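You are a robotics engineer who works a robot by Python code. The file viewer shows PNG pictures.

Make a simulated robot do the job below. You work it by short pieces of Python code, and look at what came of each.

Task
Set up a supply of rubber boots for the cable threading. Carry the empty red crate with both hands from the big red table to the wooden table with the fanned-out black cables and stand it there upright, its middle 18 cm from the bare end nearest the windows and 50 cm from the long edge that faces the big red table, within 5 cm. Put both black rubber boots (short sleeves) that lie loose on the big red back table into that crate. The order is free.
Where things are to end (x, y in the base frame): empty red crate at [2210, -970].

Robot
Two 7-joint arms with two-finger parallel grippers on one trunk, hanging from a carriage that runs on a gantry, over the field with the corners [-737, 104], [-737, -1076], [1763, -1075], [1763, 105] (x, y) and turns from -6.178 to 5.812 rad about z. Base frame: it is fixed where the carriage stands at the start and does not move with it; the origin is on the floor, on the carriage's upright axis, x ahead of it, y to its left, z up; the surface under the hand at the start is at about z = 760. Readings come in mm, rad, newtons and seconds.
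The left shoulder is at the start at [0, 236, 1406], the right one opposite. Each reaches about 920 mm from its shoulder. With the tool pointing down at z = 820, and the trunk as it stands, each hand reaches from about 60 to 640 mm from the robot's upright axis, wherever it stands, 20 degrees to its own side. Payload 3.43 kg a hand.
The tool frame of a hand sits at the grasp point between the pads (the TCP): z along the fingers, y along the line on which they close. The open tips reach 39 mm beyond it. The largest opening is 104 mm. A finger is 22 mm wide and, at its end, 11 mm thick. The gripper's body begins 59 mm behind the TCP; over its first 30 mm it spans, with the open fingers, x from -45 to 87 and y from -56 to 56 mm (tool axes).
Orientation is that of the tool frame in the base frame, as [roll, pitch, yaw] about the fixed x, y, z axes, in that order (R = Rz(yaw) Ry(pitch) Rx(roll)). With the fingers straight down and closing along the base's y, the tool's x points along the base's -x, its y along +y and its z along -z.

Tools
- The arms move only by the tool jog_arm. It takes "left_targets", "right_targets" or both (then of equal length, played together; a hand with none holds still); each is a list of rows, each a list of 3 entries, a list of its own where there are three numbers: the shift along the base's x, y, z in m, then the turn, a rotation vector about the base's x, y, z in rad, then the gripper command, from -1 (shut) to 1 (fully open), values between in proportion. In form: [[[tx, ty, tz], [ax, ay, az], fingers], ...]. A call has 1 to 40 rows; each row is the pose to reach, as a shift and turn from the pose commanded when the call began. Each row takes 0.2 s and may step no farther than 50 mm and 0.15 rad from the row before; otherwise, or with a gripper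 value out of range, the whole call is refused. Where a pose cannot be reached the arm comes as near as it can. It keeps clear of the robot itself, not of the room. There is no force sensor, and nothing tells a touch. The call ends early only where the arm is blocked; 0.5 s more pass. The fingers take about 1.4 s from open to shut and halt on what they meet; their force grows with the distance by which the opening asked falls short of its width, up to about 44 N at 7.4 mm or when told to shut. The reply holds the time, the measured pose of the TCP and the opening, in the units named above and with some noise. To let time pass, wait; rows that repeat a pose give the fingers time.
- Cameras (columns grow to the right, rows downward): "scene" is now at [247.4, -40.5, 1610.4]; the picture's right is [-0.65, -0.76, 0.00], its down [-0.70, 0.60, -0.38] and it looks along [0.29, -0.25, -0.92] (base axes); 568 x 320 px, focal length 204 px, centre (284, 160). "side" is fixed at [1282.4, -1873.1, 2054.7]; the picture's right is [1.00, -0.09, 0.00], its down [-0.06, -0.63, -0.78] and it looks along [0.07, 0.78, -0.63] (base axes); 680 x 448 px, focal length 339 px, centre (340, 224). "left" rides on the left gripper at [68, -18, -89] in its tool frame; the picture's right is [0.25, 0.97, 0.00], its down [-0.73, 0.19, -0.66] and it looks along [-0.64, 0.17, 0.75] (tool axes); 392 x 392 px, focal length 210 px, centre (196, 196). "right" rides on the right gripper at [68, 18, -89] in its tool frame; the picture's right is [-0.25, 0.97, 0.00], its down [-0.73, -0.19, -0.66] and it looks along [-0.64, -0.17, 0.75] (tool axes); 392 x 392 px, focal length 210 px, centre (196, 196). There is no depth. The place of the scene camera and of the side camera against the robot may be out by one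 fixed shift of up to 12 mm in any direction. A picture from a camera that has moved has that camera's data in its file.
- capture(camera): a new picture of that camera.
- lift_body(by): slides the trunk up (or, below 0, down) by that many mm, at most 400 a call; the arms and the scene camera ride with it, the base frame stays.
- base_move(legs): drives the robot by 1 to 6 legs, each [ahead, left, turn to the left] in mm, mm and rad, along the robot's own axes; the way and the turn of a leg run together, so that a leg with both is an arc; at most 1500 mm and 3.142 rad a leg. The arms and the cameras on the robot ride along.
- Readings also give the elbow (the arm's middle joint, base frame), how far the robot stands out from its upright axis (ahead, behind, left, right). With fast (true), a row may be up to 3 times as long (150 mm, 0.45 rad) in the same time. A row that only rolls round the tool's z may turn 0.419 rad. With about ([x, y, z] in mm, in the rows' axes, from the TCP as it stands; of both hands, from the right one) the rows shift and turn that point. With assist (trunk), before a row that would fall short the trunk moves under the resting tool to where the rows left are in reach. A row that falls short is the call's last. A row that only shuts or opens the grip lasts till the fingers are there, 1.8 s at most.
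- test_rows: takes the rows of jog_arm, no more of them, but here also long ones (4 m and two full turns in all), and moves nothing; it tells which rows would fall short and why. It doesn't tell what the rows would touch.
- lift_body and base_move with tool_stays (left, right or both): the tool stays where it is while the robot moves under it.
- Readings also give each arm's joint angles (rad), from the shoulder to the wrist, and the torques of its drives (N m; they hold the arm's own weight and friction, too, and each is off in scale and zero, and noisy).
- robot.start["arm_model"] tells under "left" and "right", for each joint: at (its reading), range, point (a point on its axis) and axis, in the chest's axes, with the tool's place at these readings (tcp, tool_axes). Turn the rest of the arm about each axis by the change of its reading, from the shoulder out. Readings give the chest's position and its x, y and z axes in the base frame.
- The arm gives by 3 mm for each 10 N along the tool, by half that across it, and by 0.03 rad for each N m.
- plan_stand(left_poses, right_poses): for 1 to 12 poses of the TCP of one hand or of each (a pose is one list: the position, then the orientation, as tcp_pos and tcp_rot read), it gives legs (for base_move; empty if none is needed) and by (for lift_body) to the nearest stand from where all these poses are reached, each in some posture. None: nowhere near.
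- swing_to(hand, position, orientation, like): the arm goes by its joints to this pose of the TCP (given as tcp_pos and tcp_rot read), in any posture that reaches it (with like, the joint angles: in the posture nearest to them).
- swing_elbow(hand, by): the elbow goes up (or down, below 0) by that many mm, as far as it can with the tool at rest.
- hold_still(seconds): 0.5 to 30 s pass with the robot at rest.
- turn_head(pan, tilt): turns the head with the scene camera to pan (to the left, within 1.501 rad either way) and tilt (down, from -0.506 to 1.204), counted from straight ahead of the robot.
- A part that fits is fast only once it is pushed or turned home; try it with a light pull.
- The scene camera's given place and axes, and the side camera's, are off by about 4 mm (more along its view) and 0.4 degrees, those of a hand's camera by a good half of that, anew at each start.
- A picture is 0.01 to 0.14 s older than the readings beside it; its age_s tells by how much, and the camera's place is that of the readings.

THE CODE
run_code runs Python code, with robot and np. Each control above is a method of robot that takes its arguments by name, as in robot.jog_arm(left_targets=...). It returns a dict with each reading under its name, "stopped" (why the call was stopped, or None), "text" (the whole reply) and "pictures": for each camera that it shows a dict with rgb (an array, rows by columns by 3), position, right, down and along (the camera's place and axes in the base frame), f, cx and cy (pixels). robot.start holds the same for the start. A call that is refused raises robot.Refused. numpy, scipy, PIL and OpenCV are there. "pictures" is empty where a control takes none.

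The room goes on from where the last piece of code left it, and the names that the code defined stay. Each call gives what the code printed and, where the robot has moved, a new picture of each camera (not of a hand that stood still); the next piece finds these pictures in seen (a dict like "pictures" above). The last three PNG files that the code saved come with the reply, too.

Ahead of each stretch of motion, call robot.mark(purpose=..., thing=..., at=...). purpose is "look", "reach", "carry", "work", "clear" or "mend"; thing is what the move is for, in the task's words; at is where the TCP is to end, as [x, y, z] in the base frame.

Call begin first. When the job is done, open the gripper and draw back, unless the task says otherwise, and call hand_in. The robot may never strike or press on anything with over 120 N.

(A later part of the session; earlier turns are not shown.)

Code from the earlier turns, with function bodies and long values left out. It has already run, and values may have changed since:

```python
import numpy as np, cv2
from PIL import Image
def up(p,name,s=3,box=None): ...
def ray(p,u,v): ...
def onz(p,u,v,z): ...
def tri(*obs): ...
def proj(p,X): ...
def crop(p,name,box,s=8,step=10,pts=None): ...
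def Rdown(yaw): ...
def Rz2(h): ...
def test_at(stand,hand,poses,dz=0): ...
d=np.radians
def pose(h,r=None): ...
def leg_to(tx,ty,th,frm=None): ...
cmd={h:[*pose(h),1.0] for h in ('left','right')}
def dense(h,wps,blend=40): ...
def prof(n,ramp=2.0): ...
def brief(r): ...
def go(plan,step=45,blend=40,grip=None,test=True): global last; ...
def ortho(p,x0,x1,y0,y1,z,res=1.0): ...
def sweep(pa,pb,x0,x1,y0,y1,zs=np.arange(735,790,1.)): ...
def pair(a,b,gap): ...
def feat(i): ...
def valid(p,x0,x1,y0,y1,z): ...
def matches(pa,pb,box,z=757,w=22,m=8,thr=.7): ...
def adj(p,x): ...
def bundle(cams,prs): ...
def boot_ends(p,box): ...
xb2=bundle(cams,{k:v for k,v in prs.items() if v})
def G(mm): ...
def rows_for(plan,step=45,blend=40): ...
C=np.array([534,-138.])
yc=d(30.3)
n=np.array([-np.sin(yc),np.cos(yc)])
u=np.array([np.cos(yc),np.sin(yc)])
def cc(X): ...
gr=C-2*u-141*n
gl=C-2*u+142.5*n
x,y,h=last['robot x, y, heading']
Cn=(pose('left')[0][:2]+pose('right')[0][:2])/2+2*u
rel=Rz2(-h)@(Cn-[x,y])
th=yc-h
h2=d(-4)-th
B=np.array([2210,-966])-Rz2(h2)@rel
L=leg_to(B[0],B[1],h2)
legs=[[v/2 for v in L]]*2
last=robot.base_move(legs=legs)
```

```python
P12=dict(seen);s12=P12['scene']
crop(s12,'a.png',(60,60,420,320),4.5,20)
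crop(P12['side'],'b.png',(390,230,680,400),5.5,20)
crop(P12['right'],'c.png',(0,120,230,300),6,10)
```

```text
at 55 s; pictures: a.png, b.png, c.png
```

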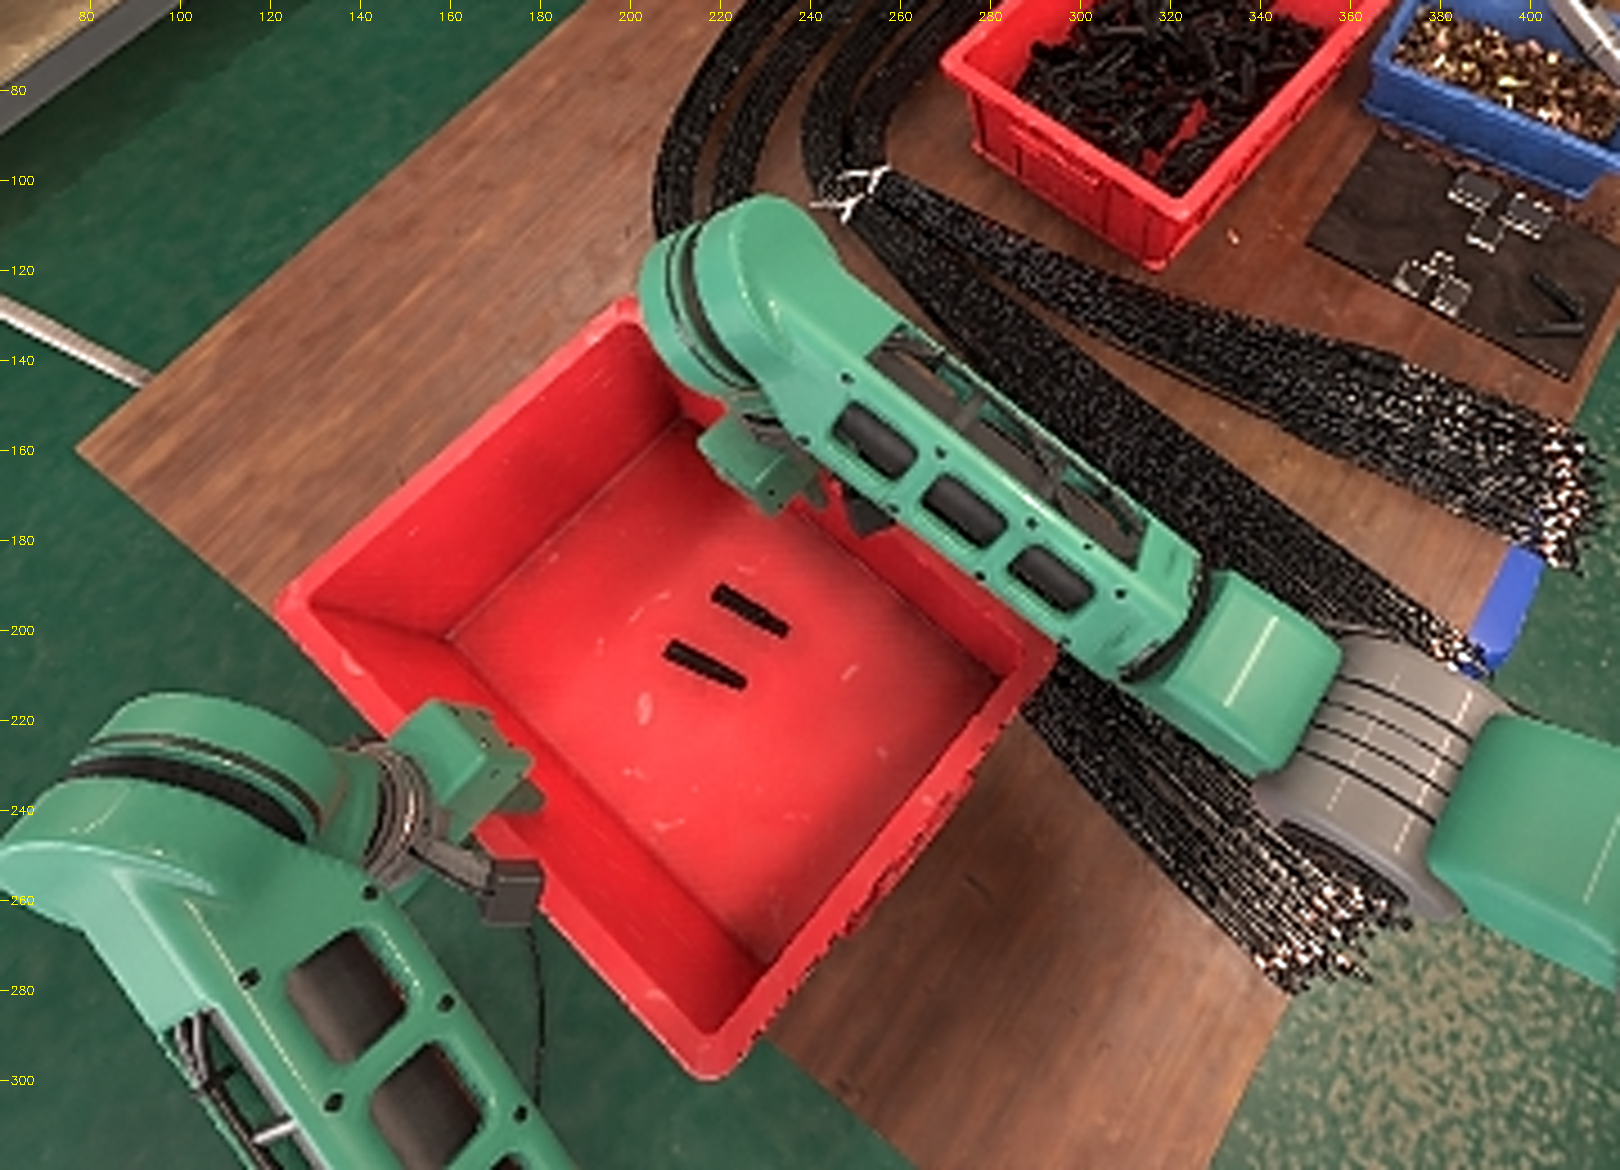

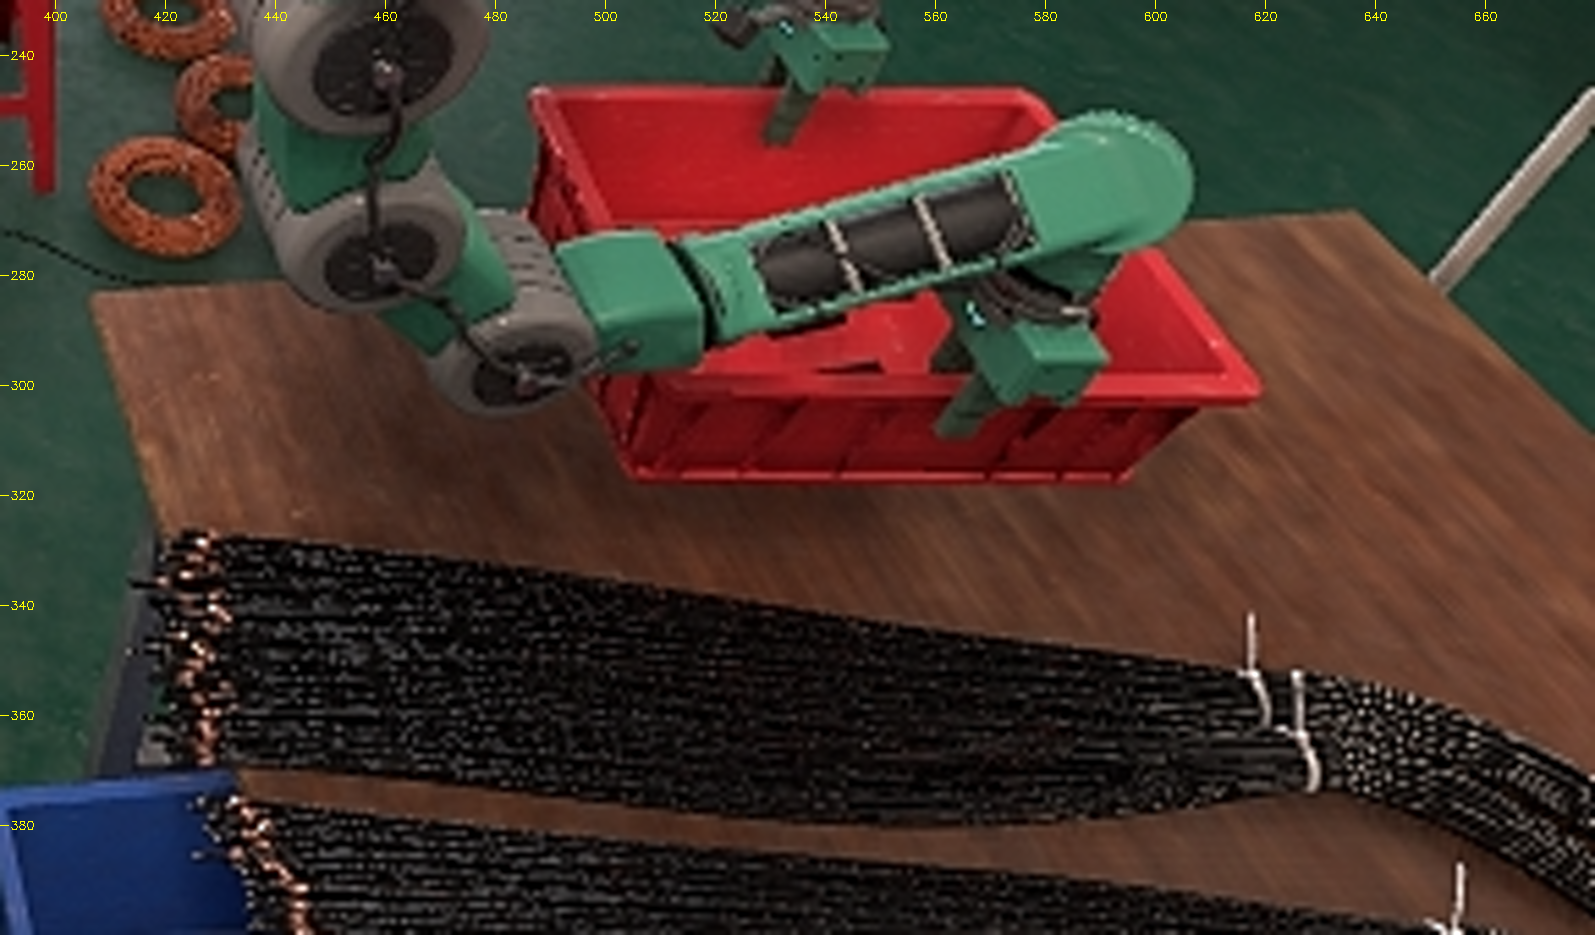

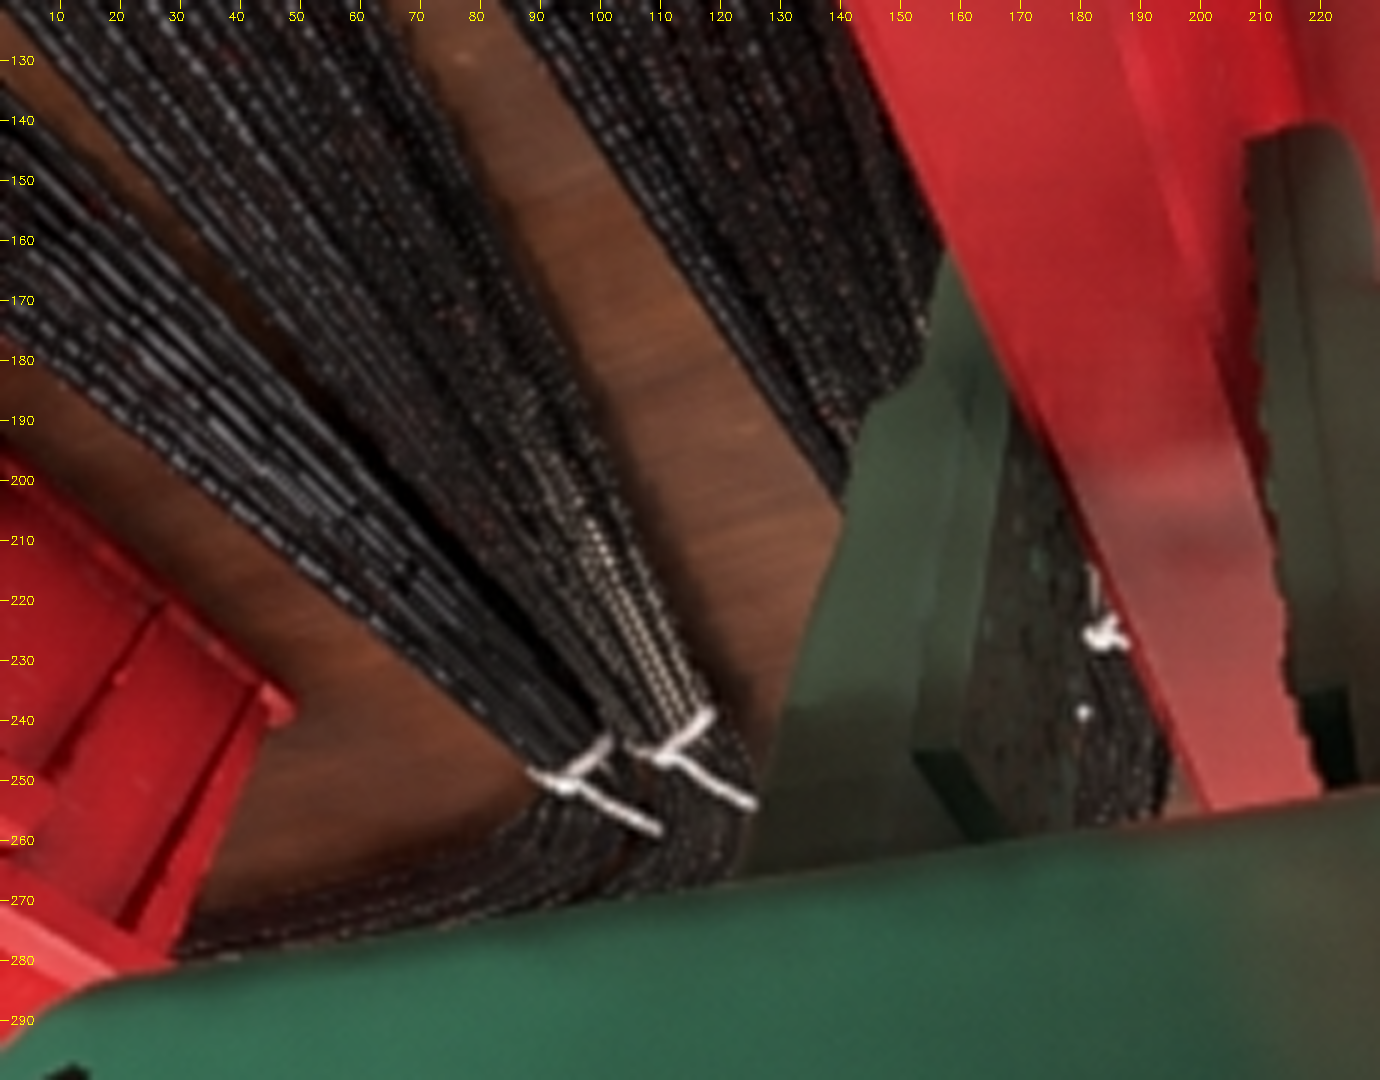

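```python
r12=adj(P12['right'],xb2[:6]);d12=P12['side']
print('far corner',tri((s12,77,159.7),(d12,636.3,268.3)))
print('other crate foot',tri((s12,276.5,93.5),(r12,47,240)))
print('ties',tri((s12,240,105.7),(r12,125.8,254.3)),tri((d12,655.5,387),(r12,125.8,254.3)),tri((s12,240,105.7),(d12,655.5,387)))
print('copper',tri((s12,340.5,273.5),(d12,427,328.5)))
print('rim corner check', tri((s12,217,293),(d12,489.5,248)), tri((s12,127.5,194),(d12,575,248)), tri((s12,288,207),(d12,511,297.5)))
for z in (750,765,780):
    print(z,'end',[onz(s12,a,b,z)[:2].round() for a,b in[(77,159.7),(114,193),(240,300),(264,320)]],'long',[onz(s12,a,b,z)[:2].round() for a,b in[(345,284),(328.5,320),(411,150)]],'cables',[onz(s12,a,b,z+5)[:2].round() for a,b in[(287.5,218.5),(305,238),(325,260),(338,273)]])
    print('  side', onz(d12,406.5,283.6,z).round(),onz(d12,636.3,268.3,z).round(),'foot', onz(r12,47,240,z+5).round(),onz(s12,276.5,93.5,z+5).round())
print('crate bottom corners by side',onz(d12,505,318,890).round(),onz(d12,595,318,890).round())
crop(P12['left'],'a.png',(160,220,240,280),14,10)
```

```text
far corner (array([2915.8, -794. ,  781. ]), [4.0, 4.0])
other crate foot (array([ 2407.5, -1599.3,   764.2]), [0.3, 0.3])
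ties (array([ 2490.8, -1415.3,   802.2]), [1.7, 1.7]) (array([ 2464.7, -1393. ,   827.4]), [3.3, 3.3]) (array([ 2465.7, -1395.4,   836.4]), [3.9, 3.9])
copper (array([ 1739.5, -1049.3,   772.2]), [5.1, 5.1])
rim corner check (array([2041.9, -833.9, 1027.7]), [2.9, 2.9]) (array([2406.2, -879.9, 1043.5]), [4.2, 4.2]) (array([ 2010.6, -1104.8,  1023.8]), [5.4, 5.4])
750 end [array([2957., -785.]), array([2689., -779.]), array([1996., -778.]), array([1891., -779.])] long [array([ 1708., -1033.]), array([1705., -904.]), array([ 1704., -1690.])] cables [array([ 2011., -1108.]), array([ 1913., -1084.]), array([ 1809., -1060.]), array([ 1747., -1050.])]
  side [1716. -767.  750.] [2949. -770.  750.] foot [ 2415. -1613.   755.] [ 2412. -1606.   755.]
765 end [array([2940., -789.]), array([2677., -784.]), array([1996., -783.]), array([1892., -783.])] long [array([ 1712., -1032.]), array([1710., -906.]), array([ 1708., -1678.])] cables [array([ 2011., -1106.]), array([ 1914., -1083.]), array([ 1812., -1060.]), array([ 1751., -1049.])]
  side [1711. -780.  765.] [2930. -782.  765.] foot [ 2403. -1591.   770.] [ 2404. -1595.   770.]
780 end [array([2923., -794.]), array([2664., -788.]), array([1995., -787.]), array([1893., -787.])] long [array([ 1717., -1032.]), array([1714., -908.]), array([ 1713., -1667.])] cables [array([ 2010., -1105.]), array([ 1915., -1082.]), array([ 1815., -1059.]), array([ 1755., -1049.])]
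  side [1706. -793.  780.] [2911. -795.  780.] foot [ 2391. -1569.   785.] [ 2397. -1585.   785.]
crate bottom corners by side [ 2025. -1101.   890.] [ 2390. -1133.   890.]
at 55 s; pictures: a.png
```

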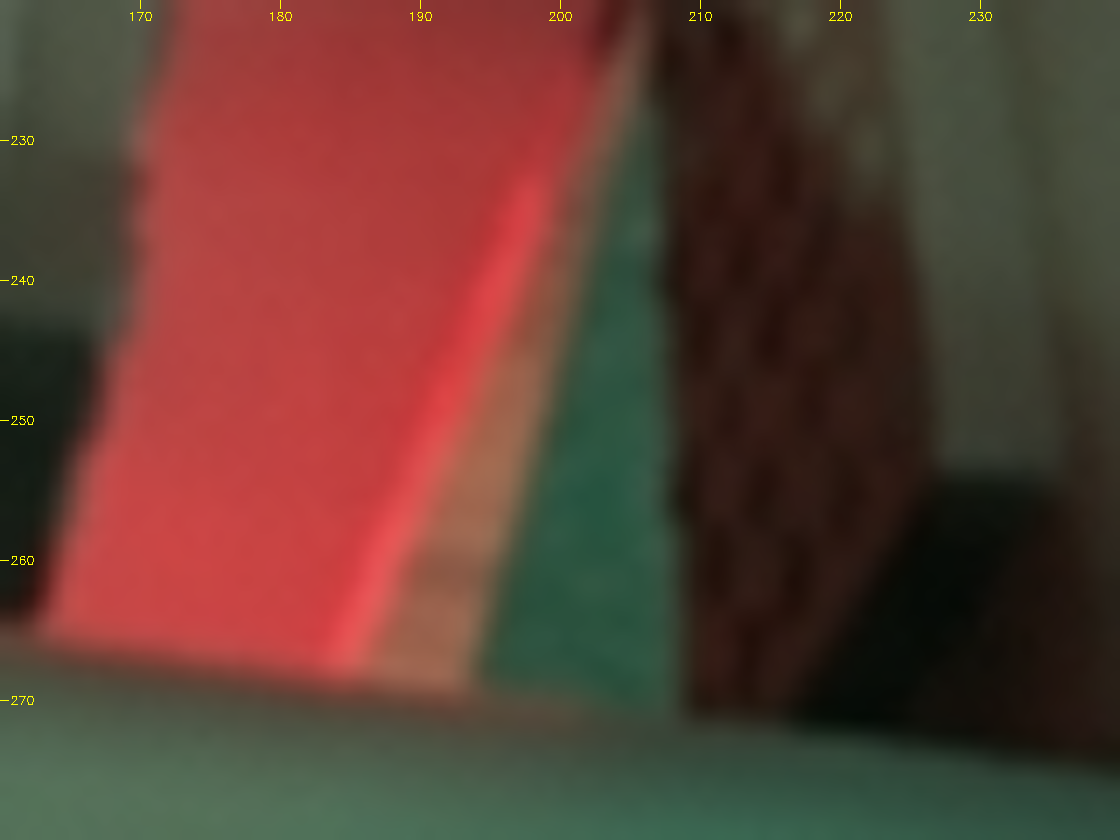

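```python
for h in('left','right'):
    p,R=pose(h);cmd[h]=[np.array([p[0],p[1],1010.]),R,-1.0]
def both(dxyzs,gcmd,**k):
    return go({h:[(cmd[h][0]+np.array(v,float),cmd[h][1],gcmd) for v in dxyzs] for h in('left','right')},**k)
robot.mark(purpose='carry',thing='empty red crate',at=[2195,-1109,880])
both([(-9,29,-70),(-9,29,-115)],-1.0,step=28,blend=25)
```

```text
t 56.5 stopped None
left [2219.6, -823.4, 895.5] [-3.081, -0.004, 3.052] gap 18.5 q [-0.014, -0.18, 0.478, 1.375, 2.515, 2.049, 2.658] tau [-0.86, 12.31, 14.08, 8.53, -0.27, -0.04, 0.1] elbow [1856.8, -702.9, 1108.3]
right [2195.5, -1109.1, 896.2] [3.081, 0.001, 3.051] gap 19.1 q [-0.312, 0.253, 0.136, 1.258, 2.536, 2.009, 2.609] tau [-1.01, 19.62, 17.44, 12.0, -0.62, -0.29, 0.1] elbow [1816.8, -1138.5, 1116.9]
base [1741.8, -915.7, -0.269] chest [1742.5, -915.9, 1410.4]
at 57 s; pictures: scene, right, left, side
```

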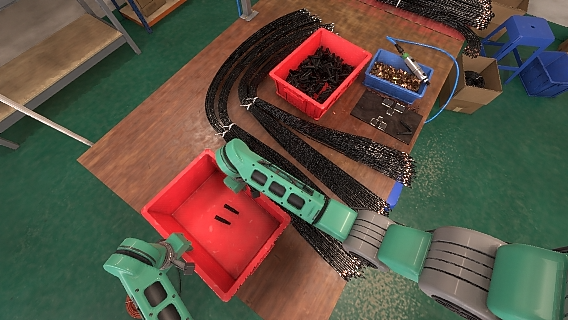

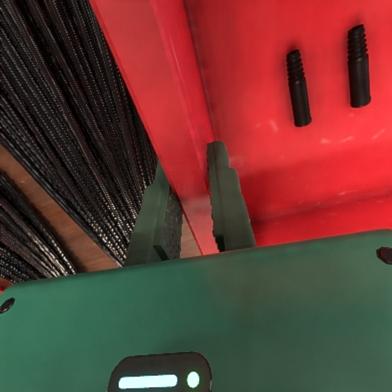

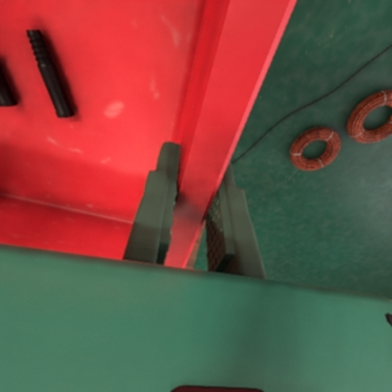

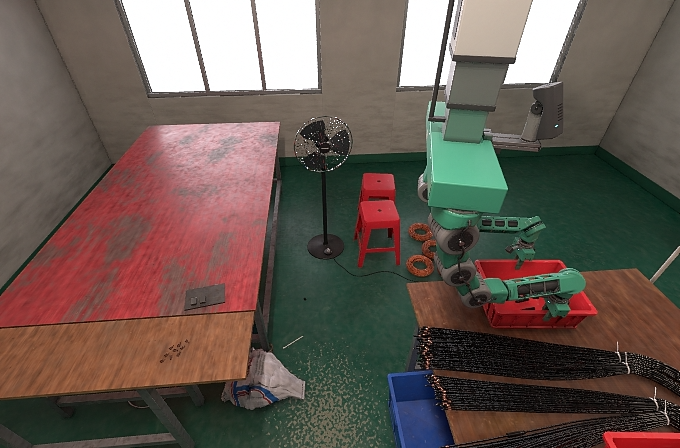

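```python
P13=dict(seen);r13=adj(P13['right'],xb2[:6])
ims=[]
for z in (750,765,780):
    ims.append(np.hstack([ortho(p,2150,2500,-1400,-1130,z,0.8) for p in (r12,r13)]))
Image.fromarray(np.vstack(ims)).save('a.png')
def edge_pts(p,vs,u0,u1):
    im=cv2.GaussianBlur(np.asarray(p['rgb']).astype(np.float32),(0,0),.8);s=im[...,0]-im[...,2];out=[]
    for v in vs:
        idx=np.nonzero(s[v,u0(v):u1(v)]>25)[0]
        if len(idx): out.append((u0(v)+idx.max()+1,v+.5))
    return out
e1=edge_pts(r12,range(60,200,10),lambda v:int(89+(v-125)*.64-20),lambda v:int(89+(v-125)*.64+12))
e2=edge_pts(r13,range(155,262,10),lambda v:max(0,int((v-145)*1.0-25)),lambda v:int((v-145)*1.0+15))
for z in (750,755,760,765,770,775):
    A=np.array([onz(r12,*q,z) for q in e1]);Bq=np.array([onz(r13,*q,z) for q in e2])
    pa=np.polyfit(A[:,0],A[:,1],2);m=(Bq[:,0]<A[:,0].max())&(Bq[:,0]>A[:,0].min())
    print(z,np.round(Bq[m,1]-np.polyval(pa,Bq[m,0]),1))
crop(P13['side'],'b.png',(440,240,640,360),7,20)
```

```text
750 [ -5.4  -4.   -6.   -7.1  -7.   -7.1  -8.7  -9.2 -10. ]
755 [-3.4 -2.  -4.  -5.  -4.9 -5.  -6.6 -7.1 -7.8]
760 [-1.3  0.  -1.9 -2.9 -2.9 -2.9 -4.5 -4.9 -5.6]
765 [ 0.7  2.1  0.2 -0.8 -0.8 -0.8 -2.3 -2.8 -3.4]
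770 [ 2.7  4.1  2.2  1.3  1.3  1.3 -0.2 -0.6 -1.3 -2.2]
775 [4.8 6.1 4.3 3.4 3.4 3.4 1.9 1.5 0.9 0. ]
at 57 s; pictures: a.png, b.png
```

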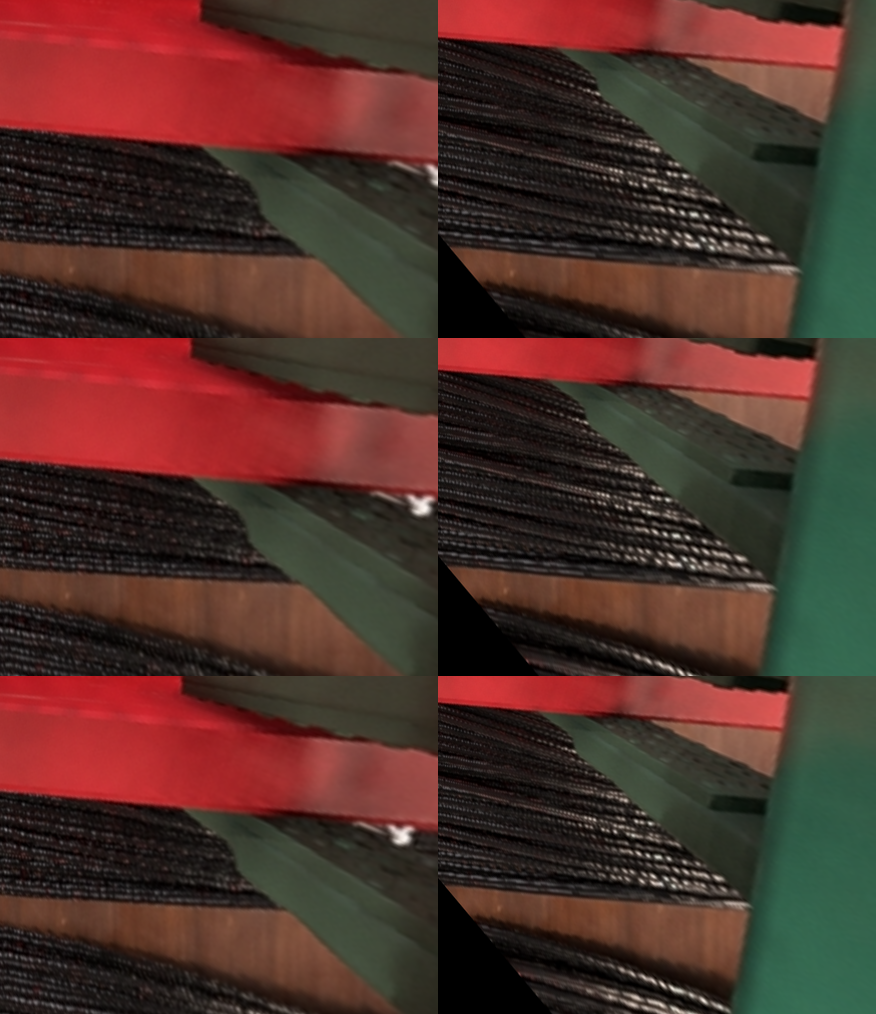

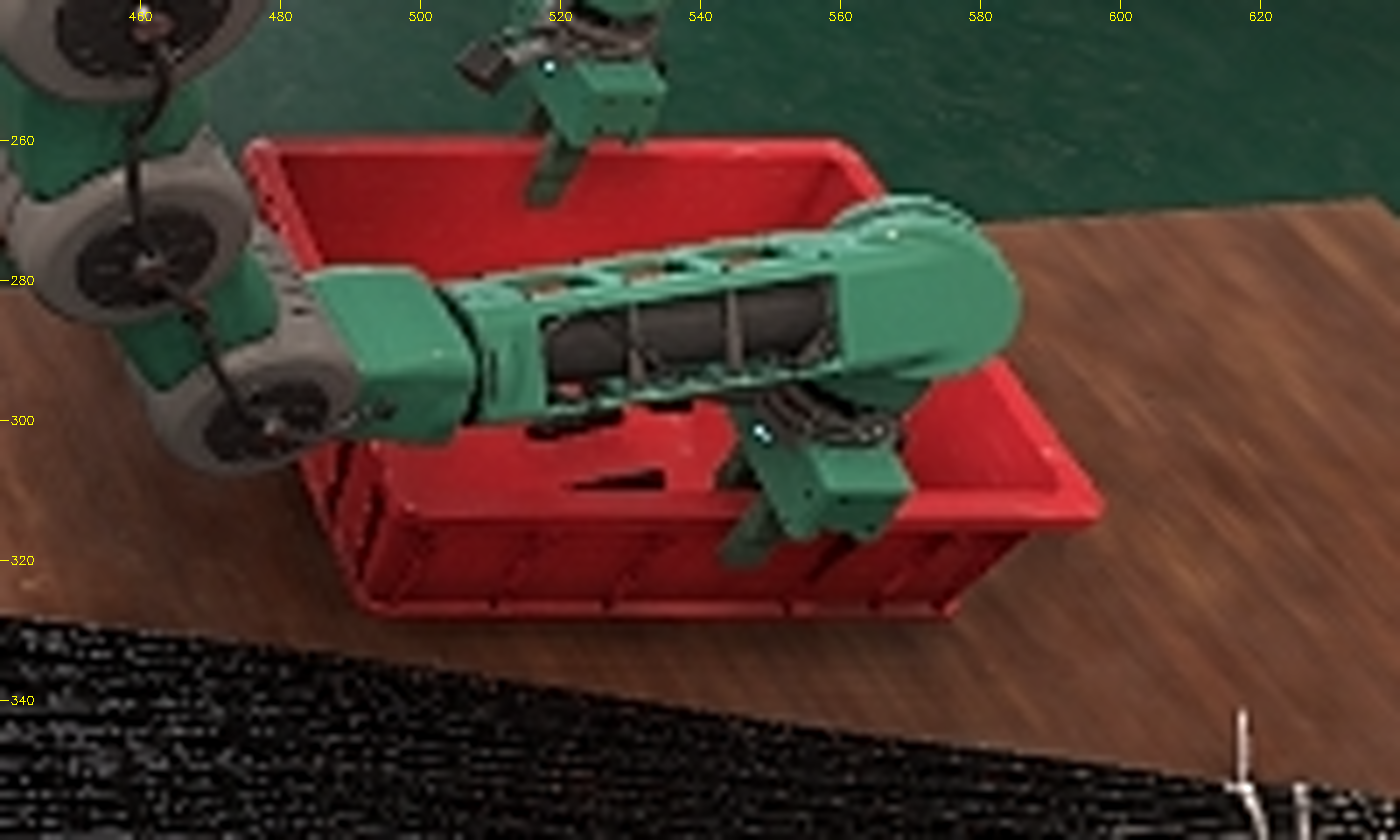

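```python
both([(0,0,-18)],-1.0,step=8)
```

```text
t 57.8 stopped None
left [2222.6, -825.2, 879.7] [-3.077, -0.001, 3.052] gap 18.5 q [-0.014, -0.159, 0.447, 1.347, 2.548, 1.99, 2.684] tau [-0.6, 10.99, 12.49, 8.54, -0.07, -0.22, 0.18] elbow [1864.4, -704.5, 1106.0]
right [2197.3, -1109.9, 882.6] [3.081, 0.002, 3.05] gap 19.0 q [-0.311, 0.269, 0.112, 1.225, 2.567, 1.948, 2.639] tau [-2.37, 17.27, 14.59, 9.88, -0.22, -0.49, 0.19] elbow [1818.6, -1139.5, 1118.1]
base [1741.8, -915.7, -0.269] chest [1744.2, -915.3, 1411.9]
at 58 s; pictures: scene, right, left, side
```

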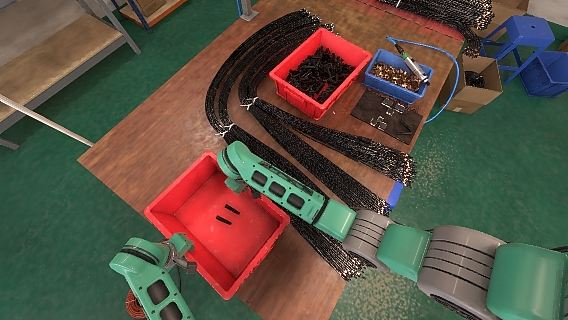

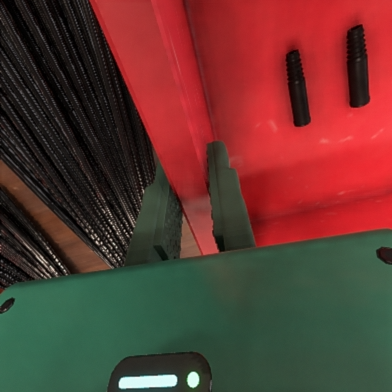

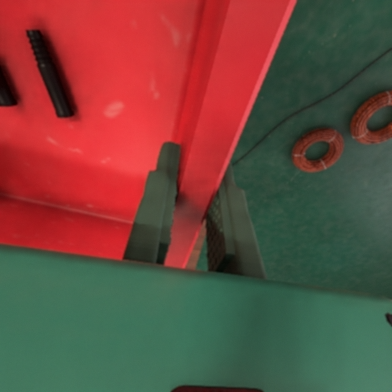

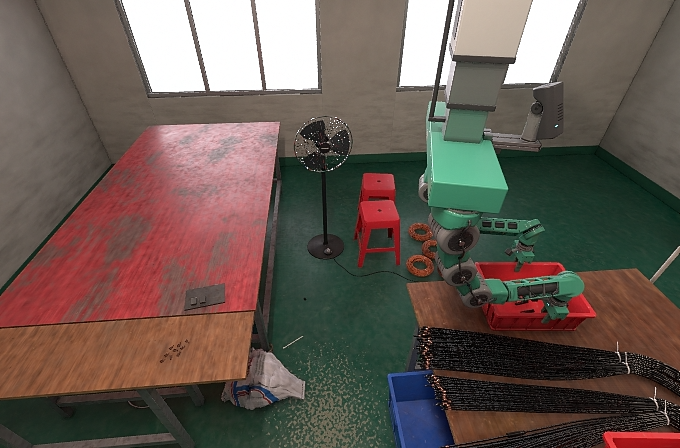

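```python
robot.mark(purpose='clear',thing='empty red crate',at=[2197,-1110,1040])
o=[[[0,0,0],[0,0,0],G(62)]]
last=robot.jog_arm(left_targets=o,right_targets=o);print(last['left_finger_gap'],last['right_finger_gap'])
for h in cmd: cmd[h][2]=G(62)
if min(last['left_finger_gap'],last['right_finger_gap'])>50:
    both([(0,0,80),(-25,0,165)],1.0,step=35,blend=25)
```

```text
61.9 61.7
t 61.0 stopped None
left [2196.3, -824.6, 1042.7] [-3.112, 0.0, 3.052] gap 104.2 q [-0.051, -0.353, 0.84, 1.511, 2.073, 2.644, 2.285] tau [-0.08, 10.63, 14.78, 7.07, 0.23, 0.04, 0.15] elbow [1854.7, -706.0, 1131.9]
right [2171.5, -1108.4, 1043.0] [3.111, 0.002, 3.051] gap 103.5 q [-0.326, 0.098, 0.461, 1.447, 2.058, 2.663, 2.185] tau [-0.53, 16.88, 15.67, 9.42, -0.04, 0.03, 0.0] elbow [1813.4, -1135.9, 1131.6]
base [1741.8, -915.7, -0.269] chest [1744.2, -915.3, 1411.7]
at 61 s; pictures: scene, right, left, side
```

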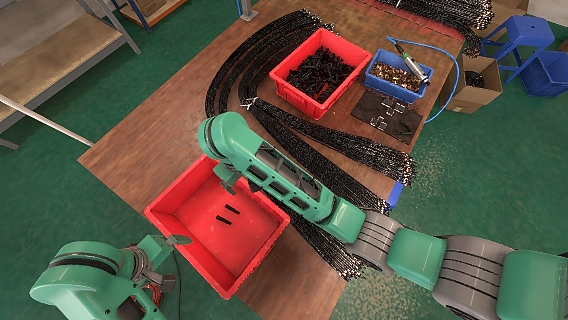

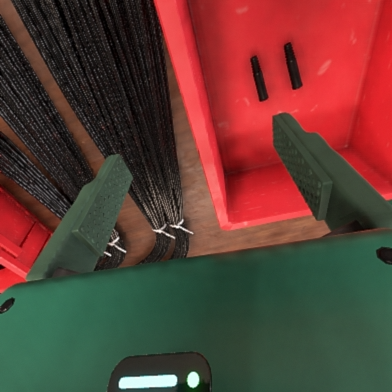

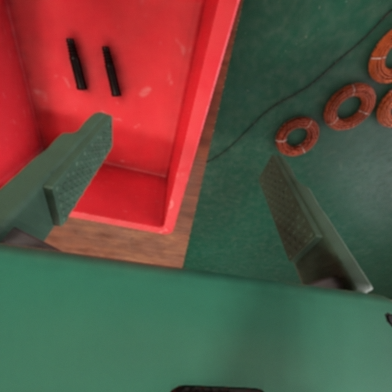

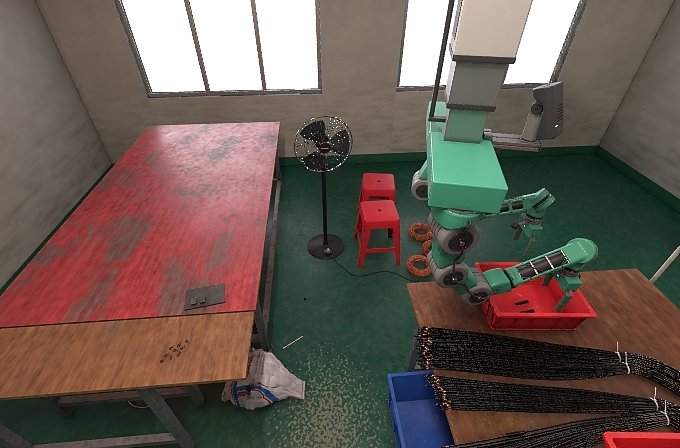

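```python
F=dict(seen);s=F['scene']
crop(s,'a.png',(130,140,310,310),7,10,pts=[[2210,-970,900]])
Cc=onz(s,226,294.5,903);Dd=onz(s,149.5,210,903);Bb=onz(s,285,219,903)
print('inner corners',Bb.round(),Cc.round(),Dd.round(),'middle',((Bb+Dd)/2).round())
l=F['left'];r=adj(F['right'],xb2[:6])
A_=onz(r,228,223,898);D_=onz(l,163,226,898);m=(A_+D_)/2;w=(D_-A_)/np.linalg.norm(D_-A_)
print('far corners',A_.round(),D_.round(),'middle',(m-187*np.array([w[1],-w[0],0])).round())
print('bare end',[onz(l,a,b,760).round() for a,b in[(184,266),(207,160),(230,55)]],'long edge',onz(s,328.5,320,760).round())
```

```text
inner corners [ 2011. -1087.   903.] [2036. -809.  903.] [2414. -852.  903.] middle [2213. -970.  903.]
far corners [ 2372. -1120.   898.] [2403. -851.  898.] middle [2202. -965.  898.]
bare end [array([2749., -781.,  760.]), array([2345., -786.,  760.]), array([2165., -788.,  760.])] long edge [1709. -906.  760.]
at 61 s; pictures: a.png
```

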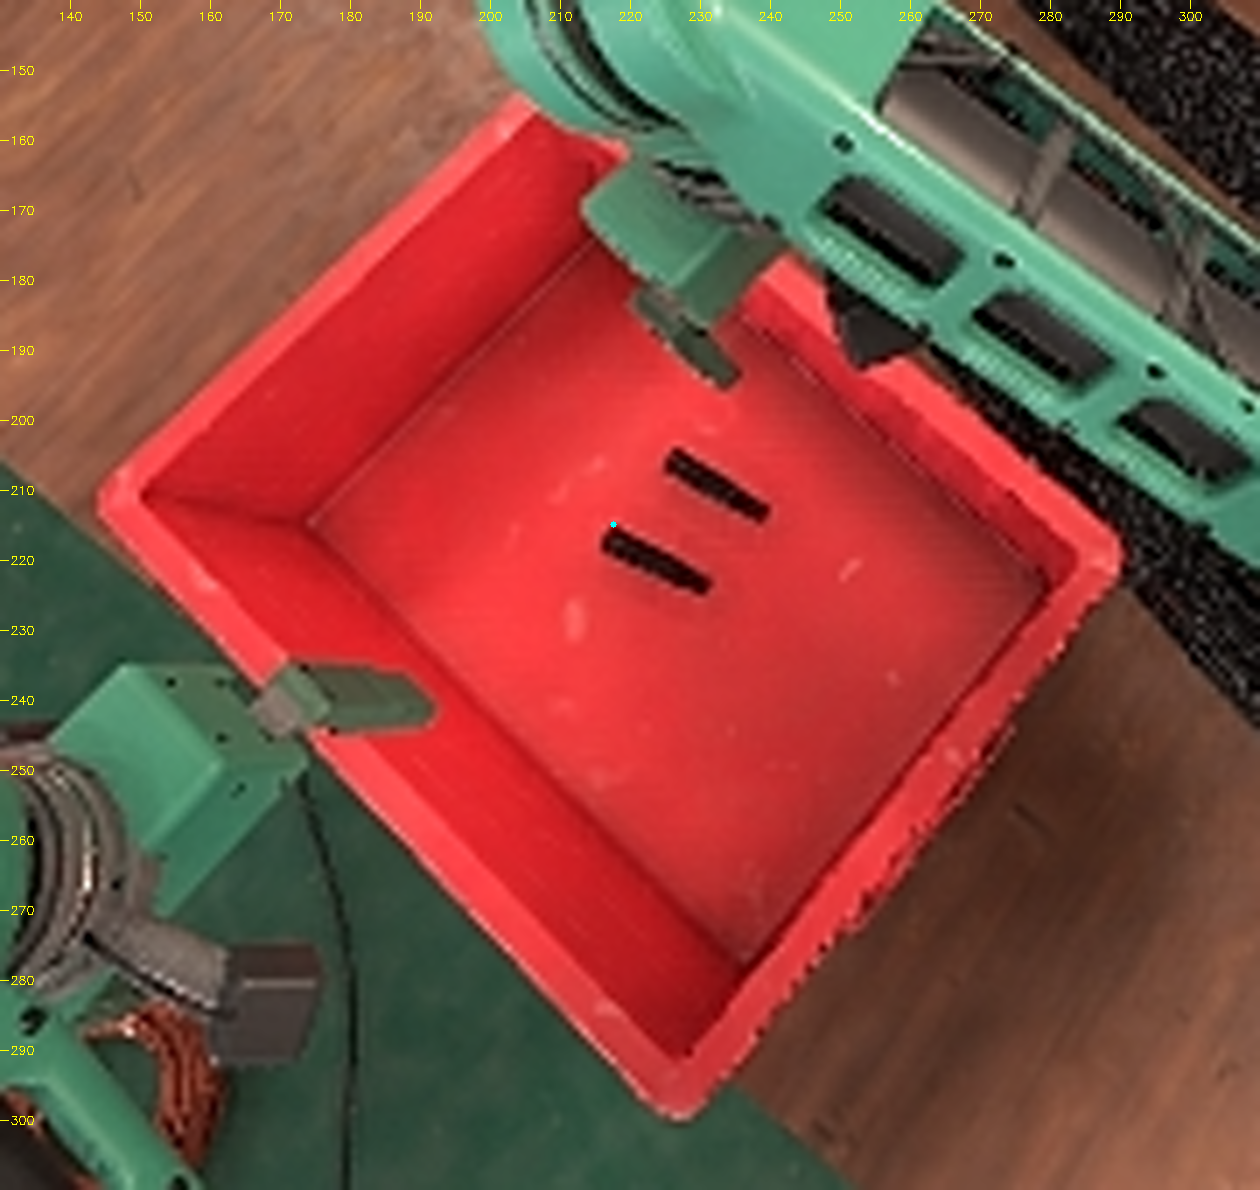

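Request:
hand_in()

```text
Handed in.
```

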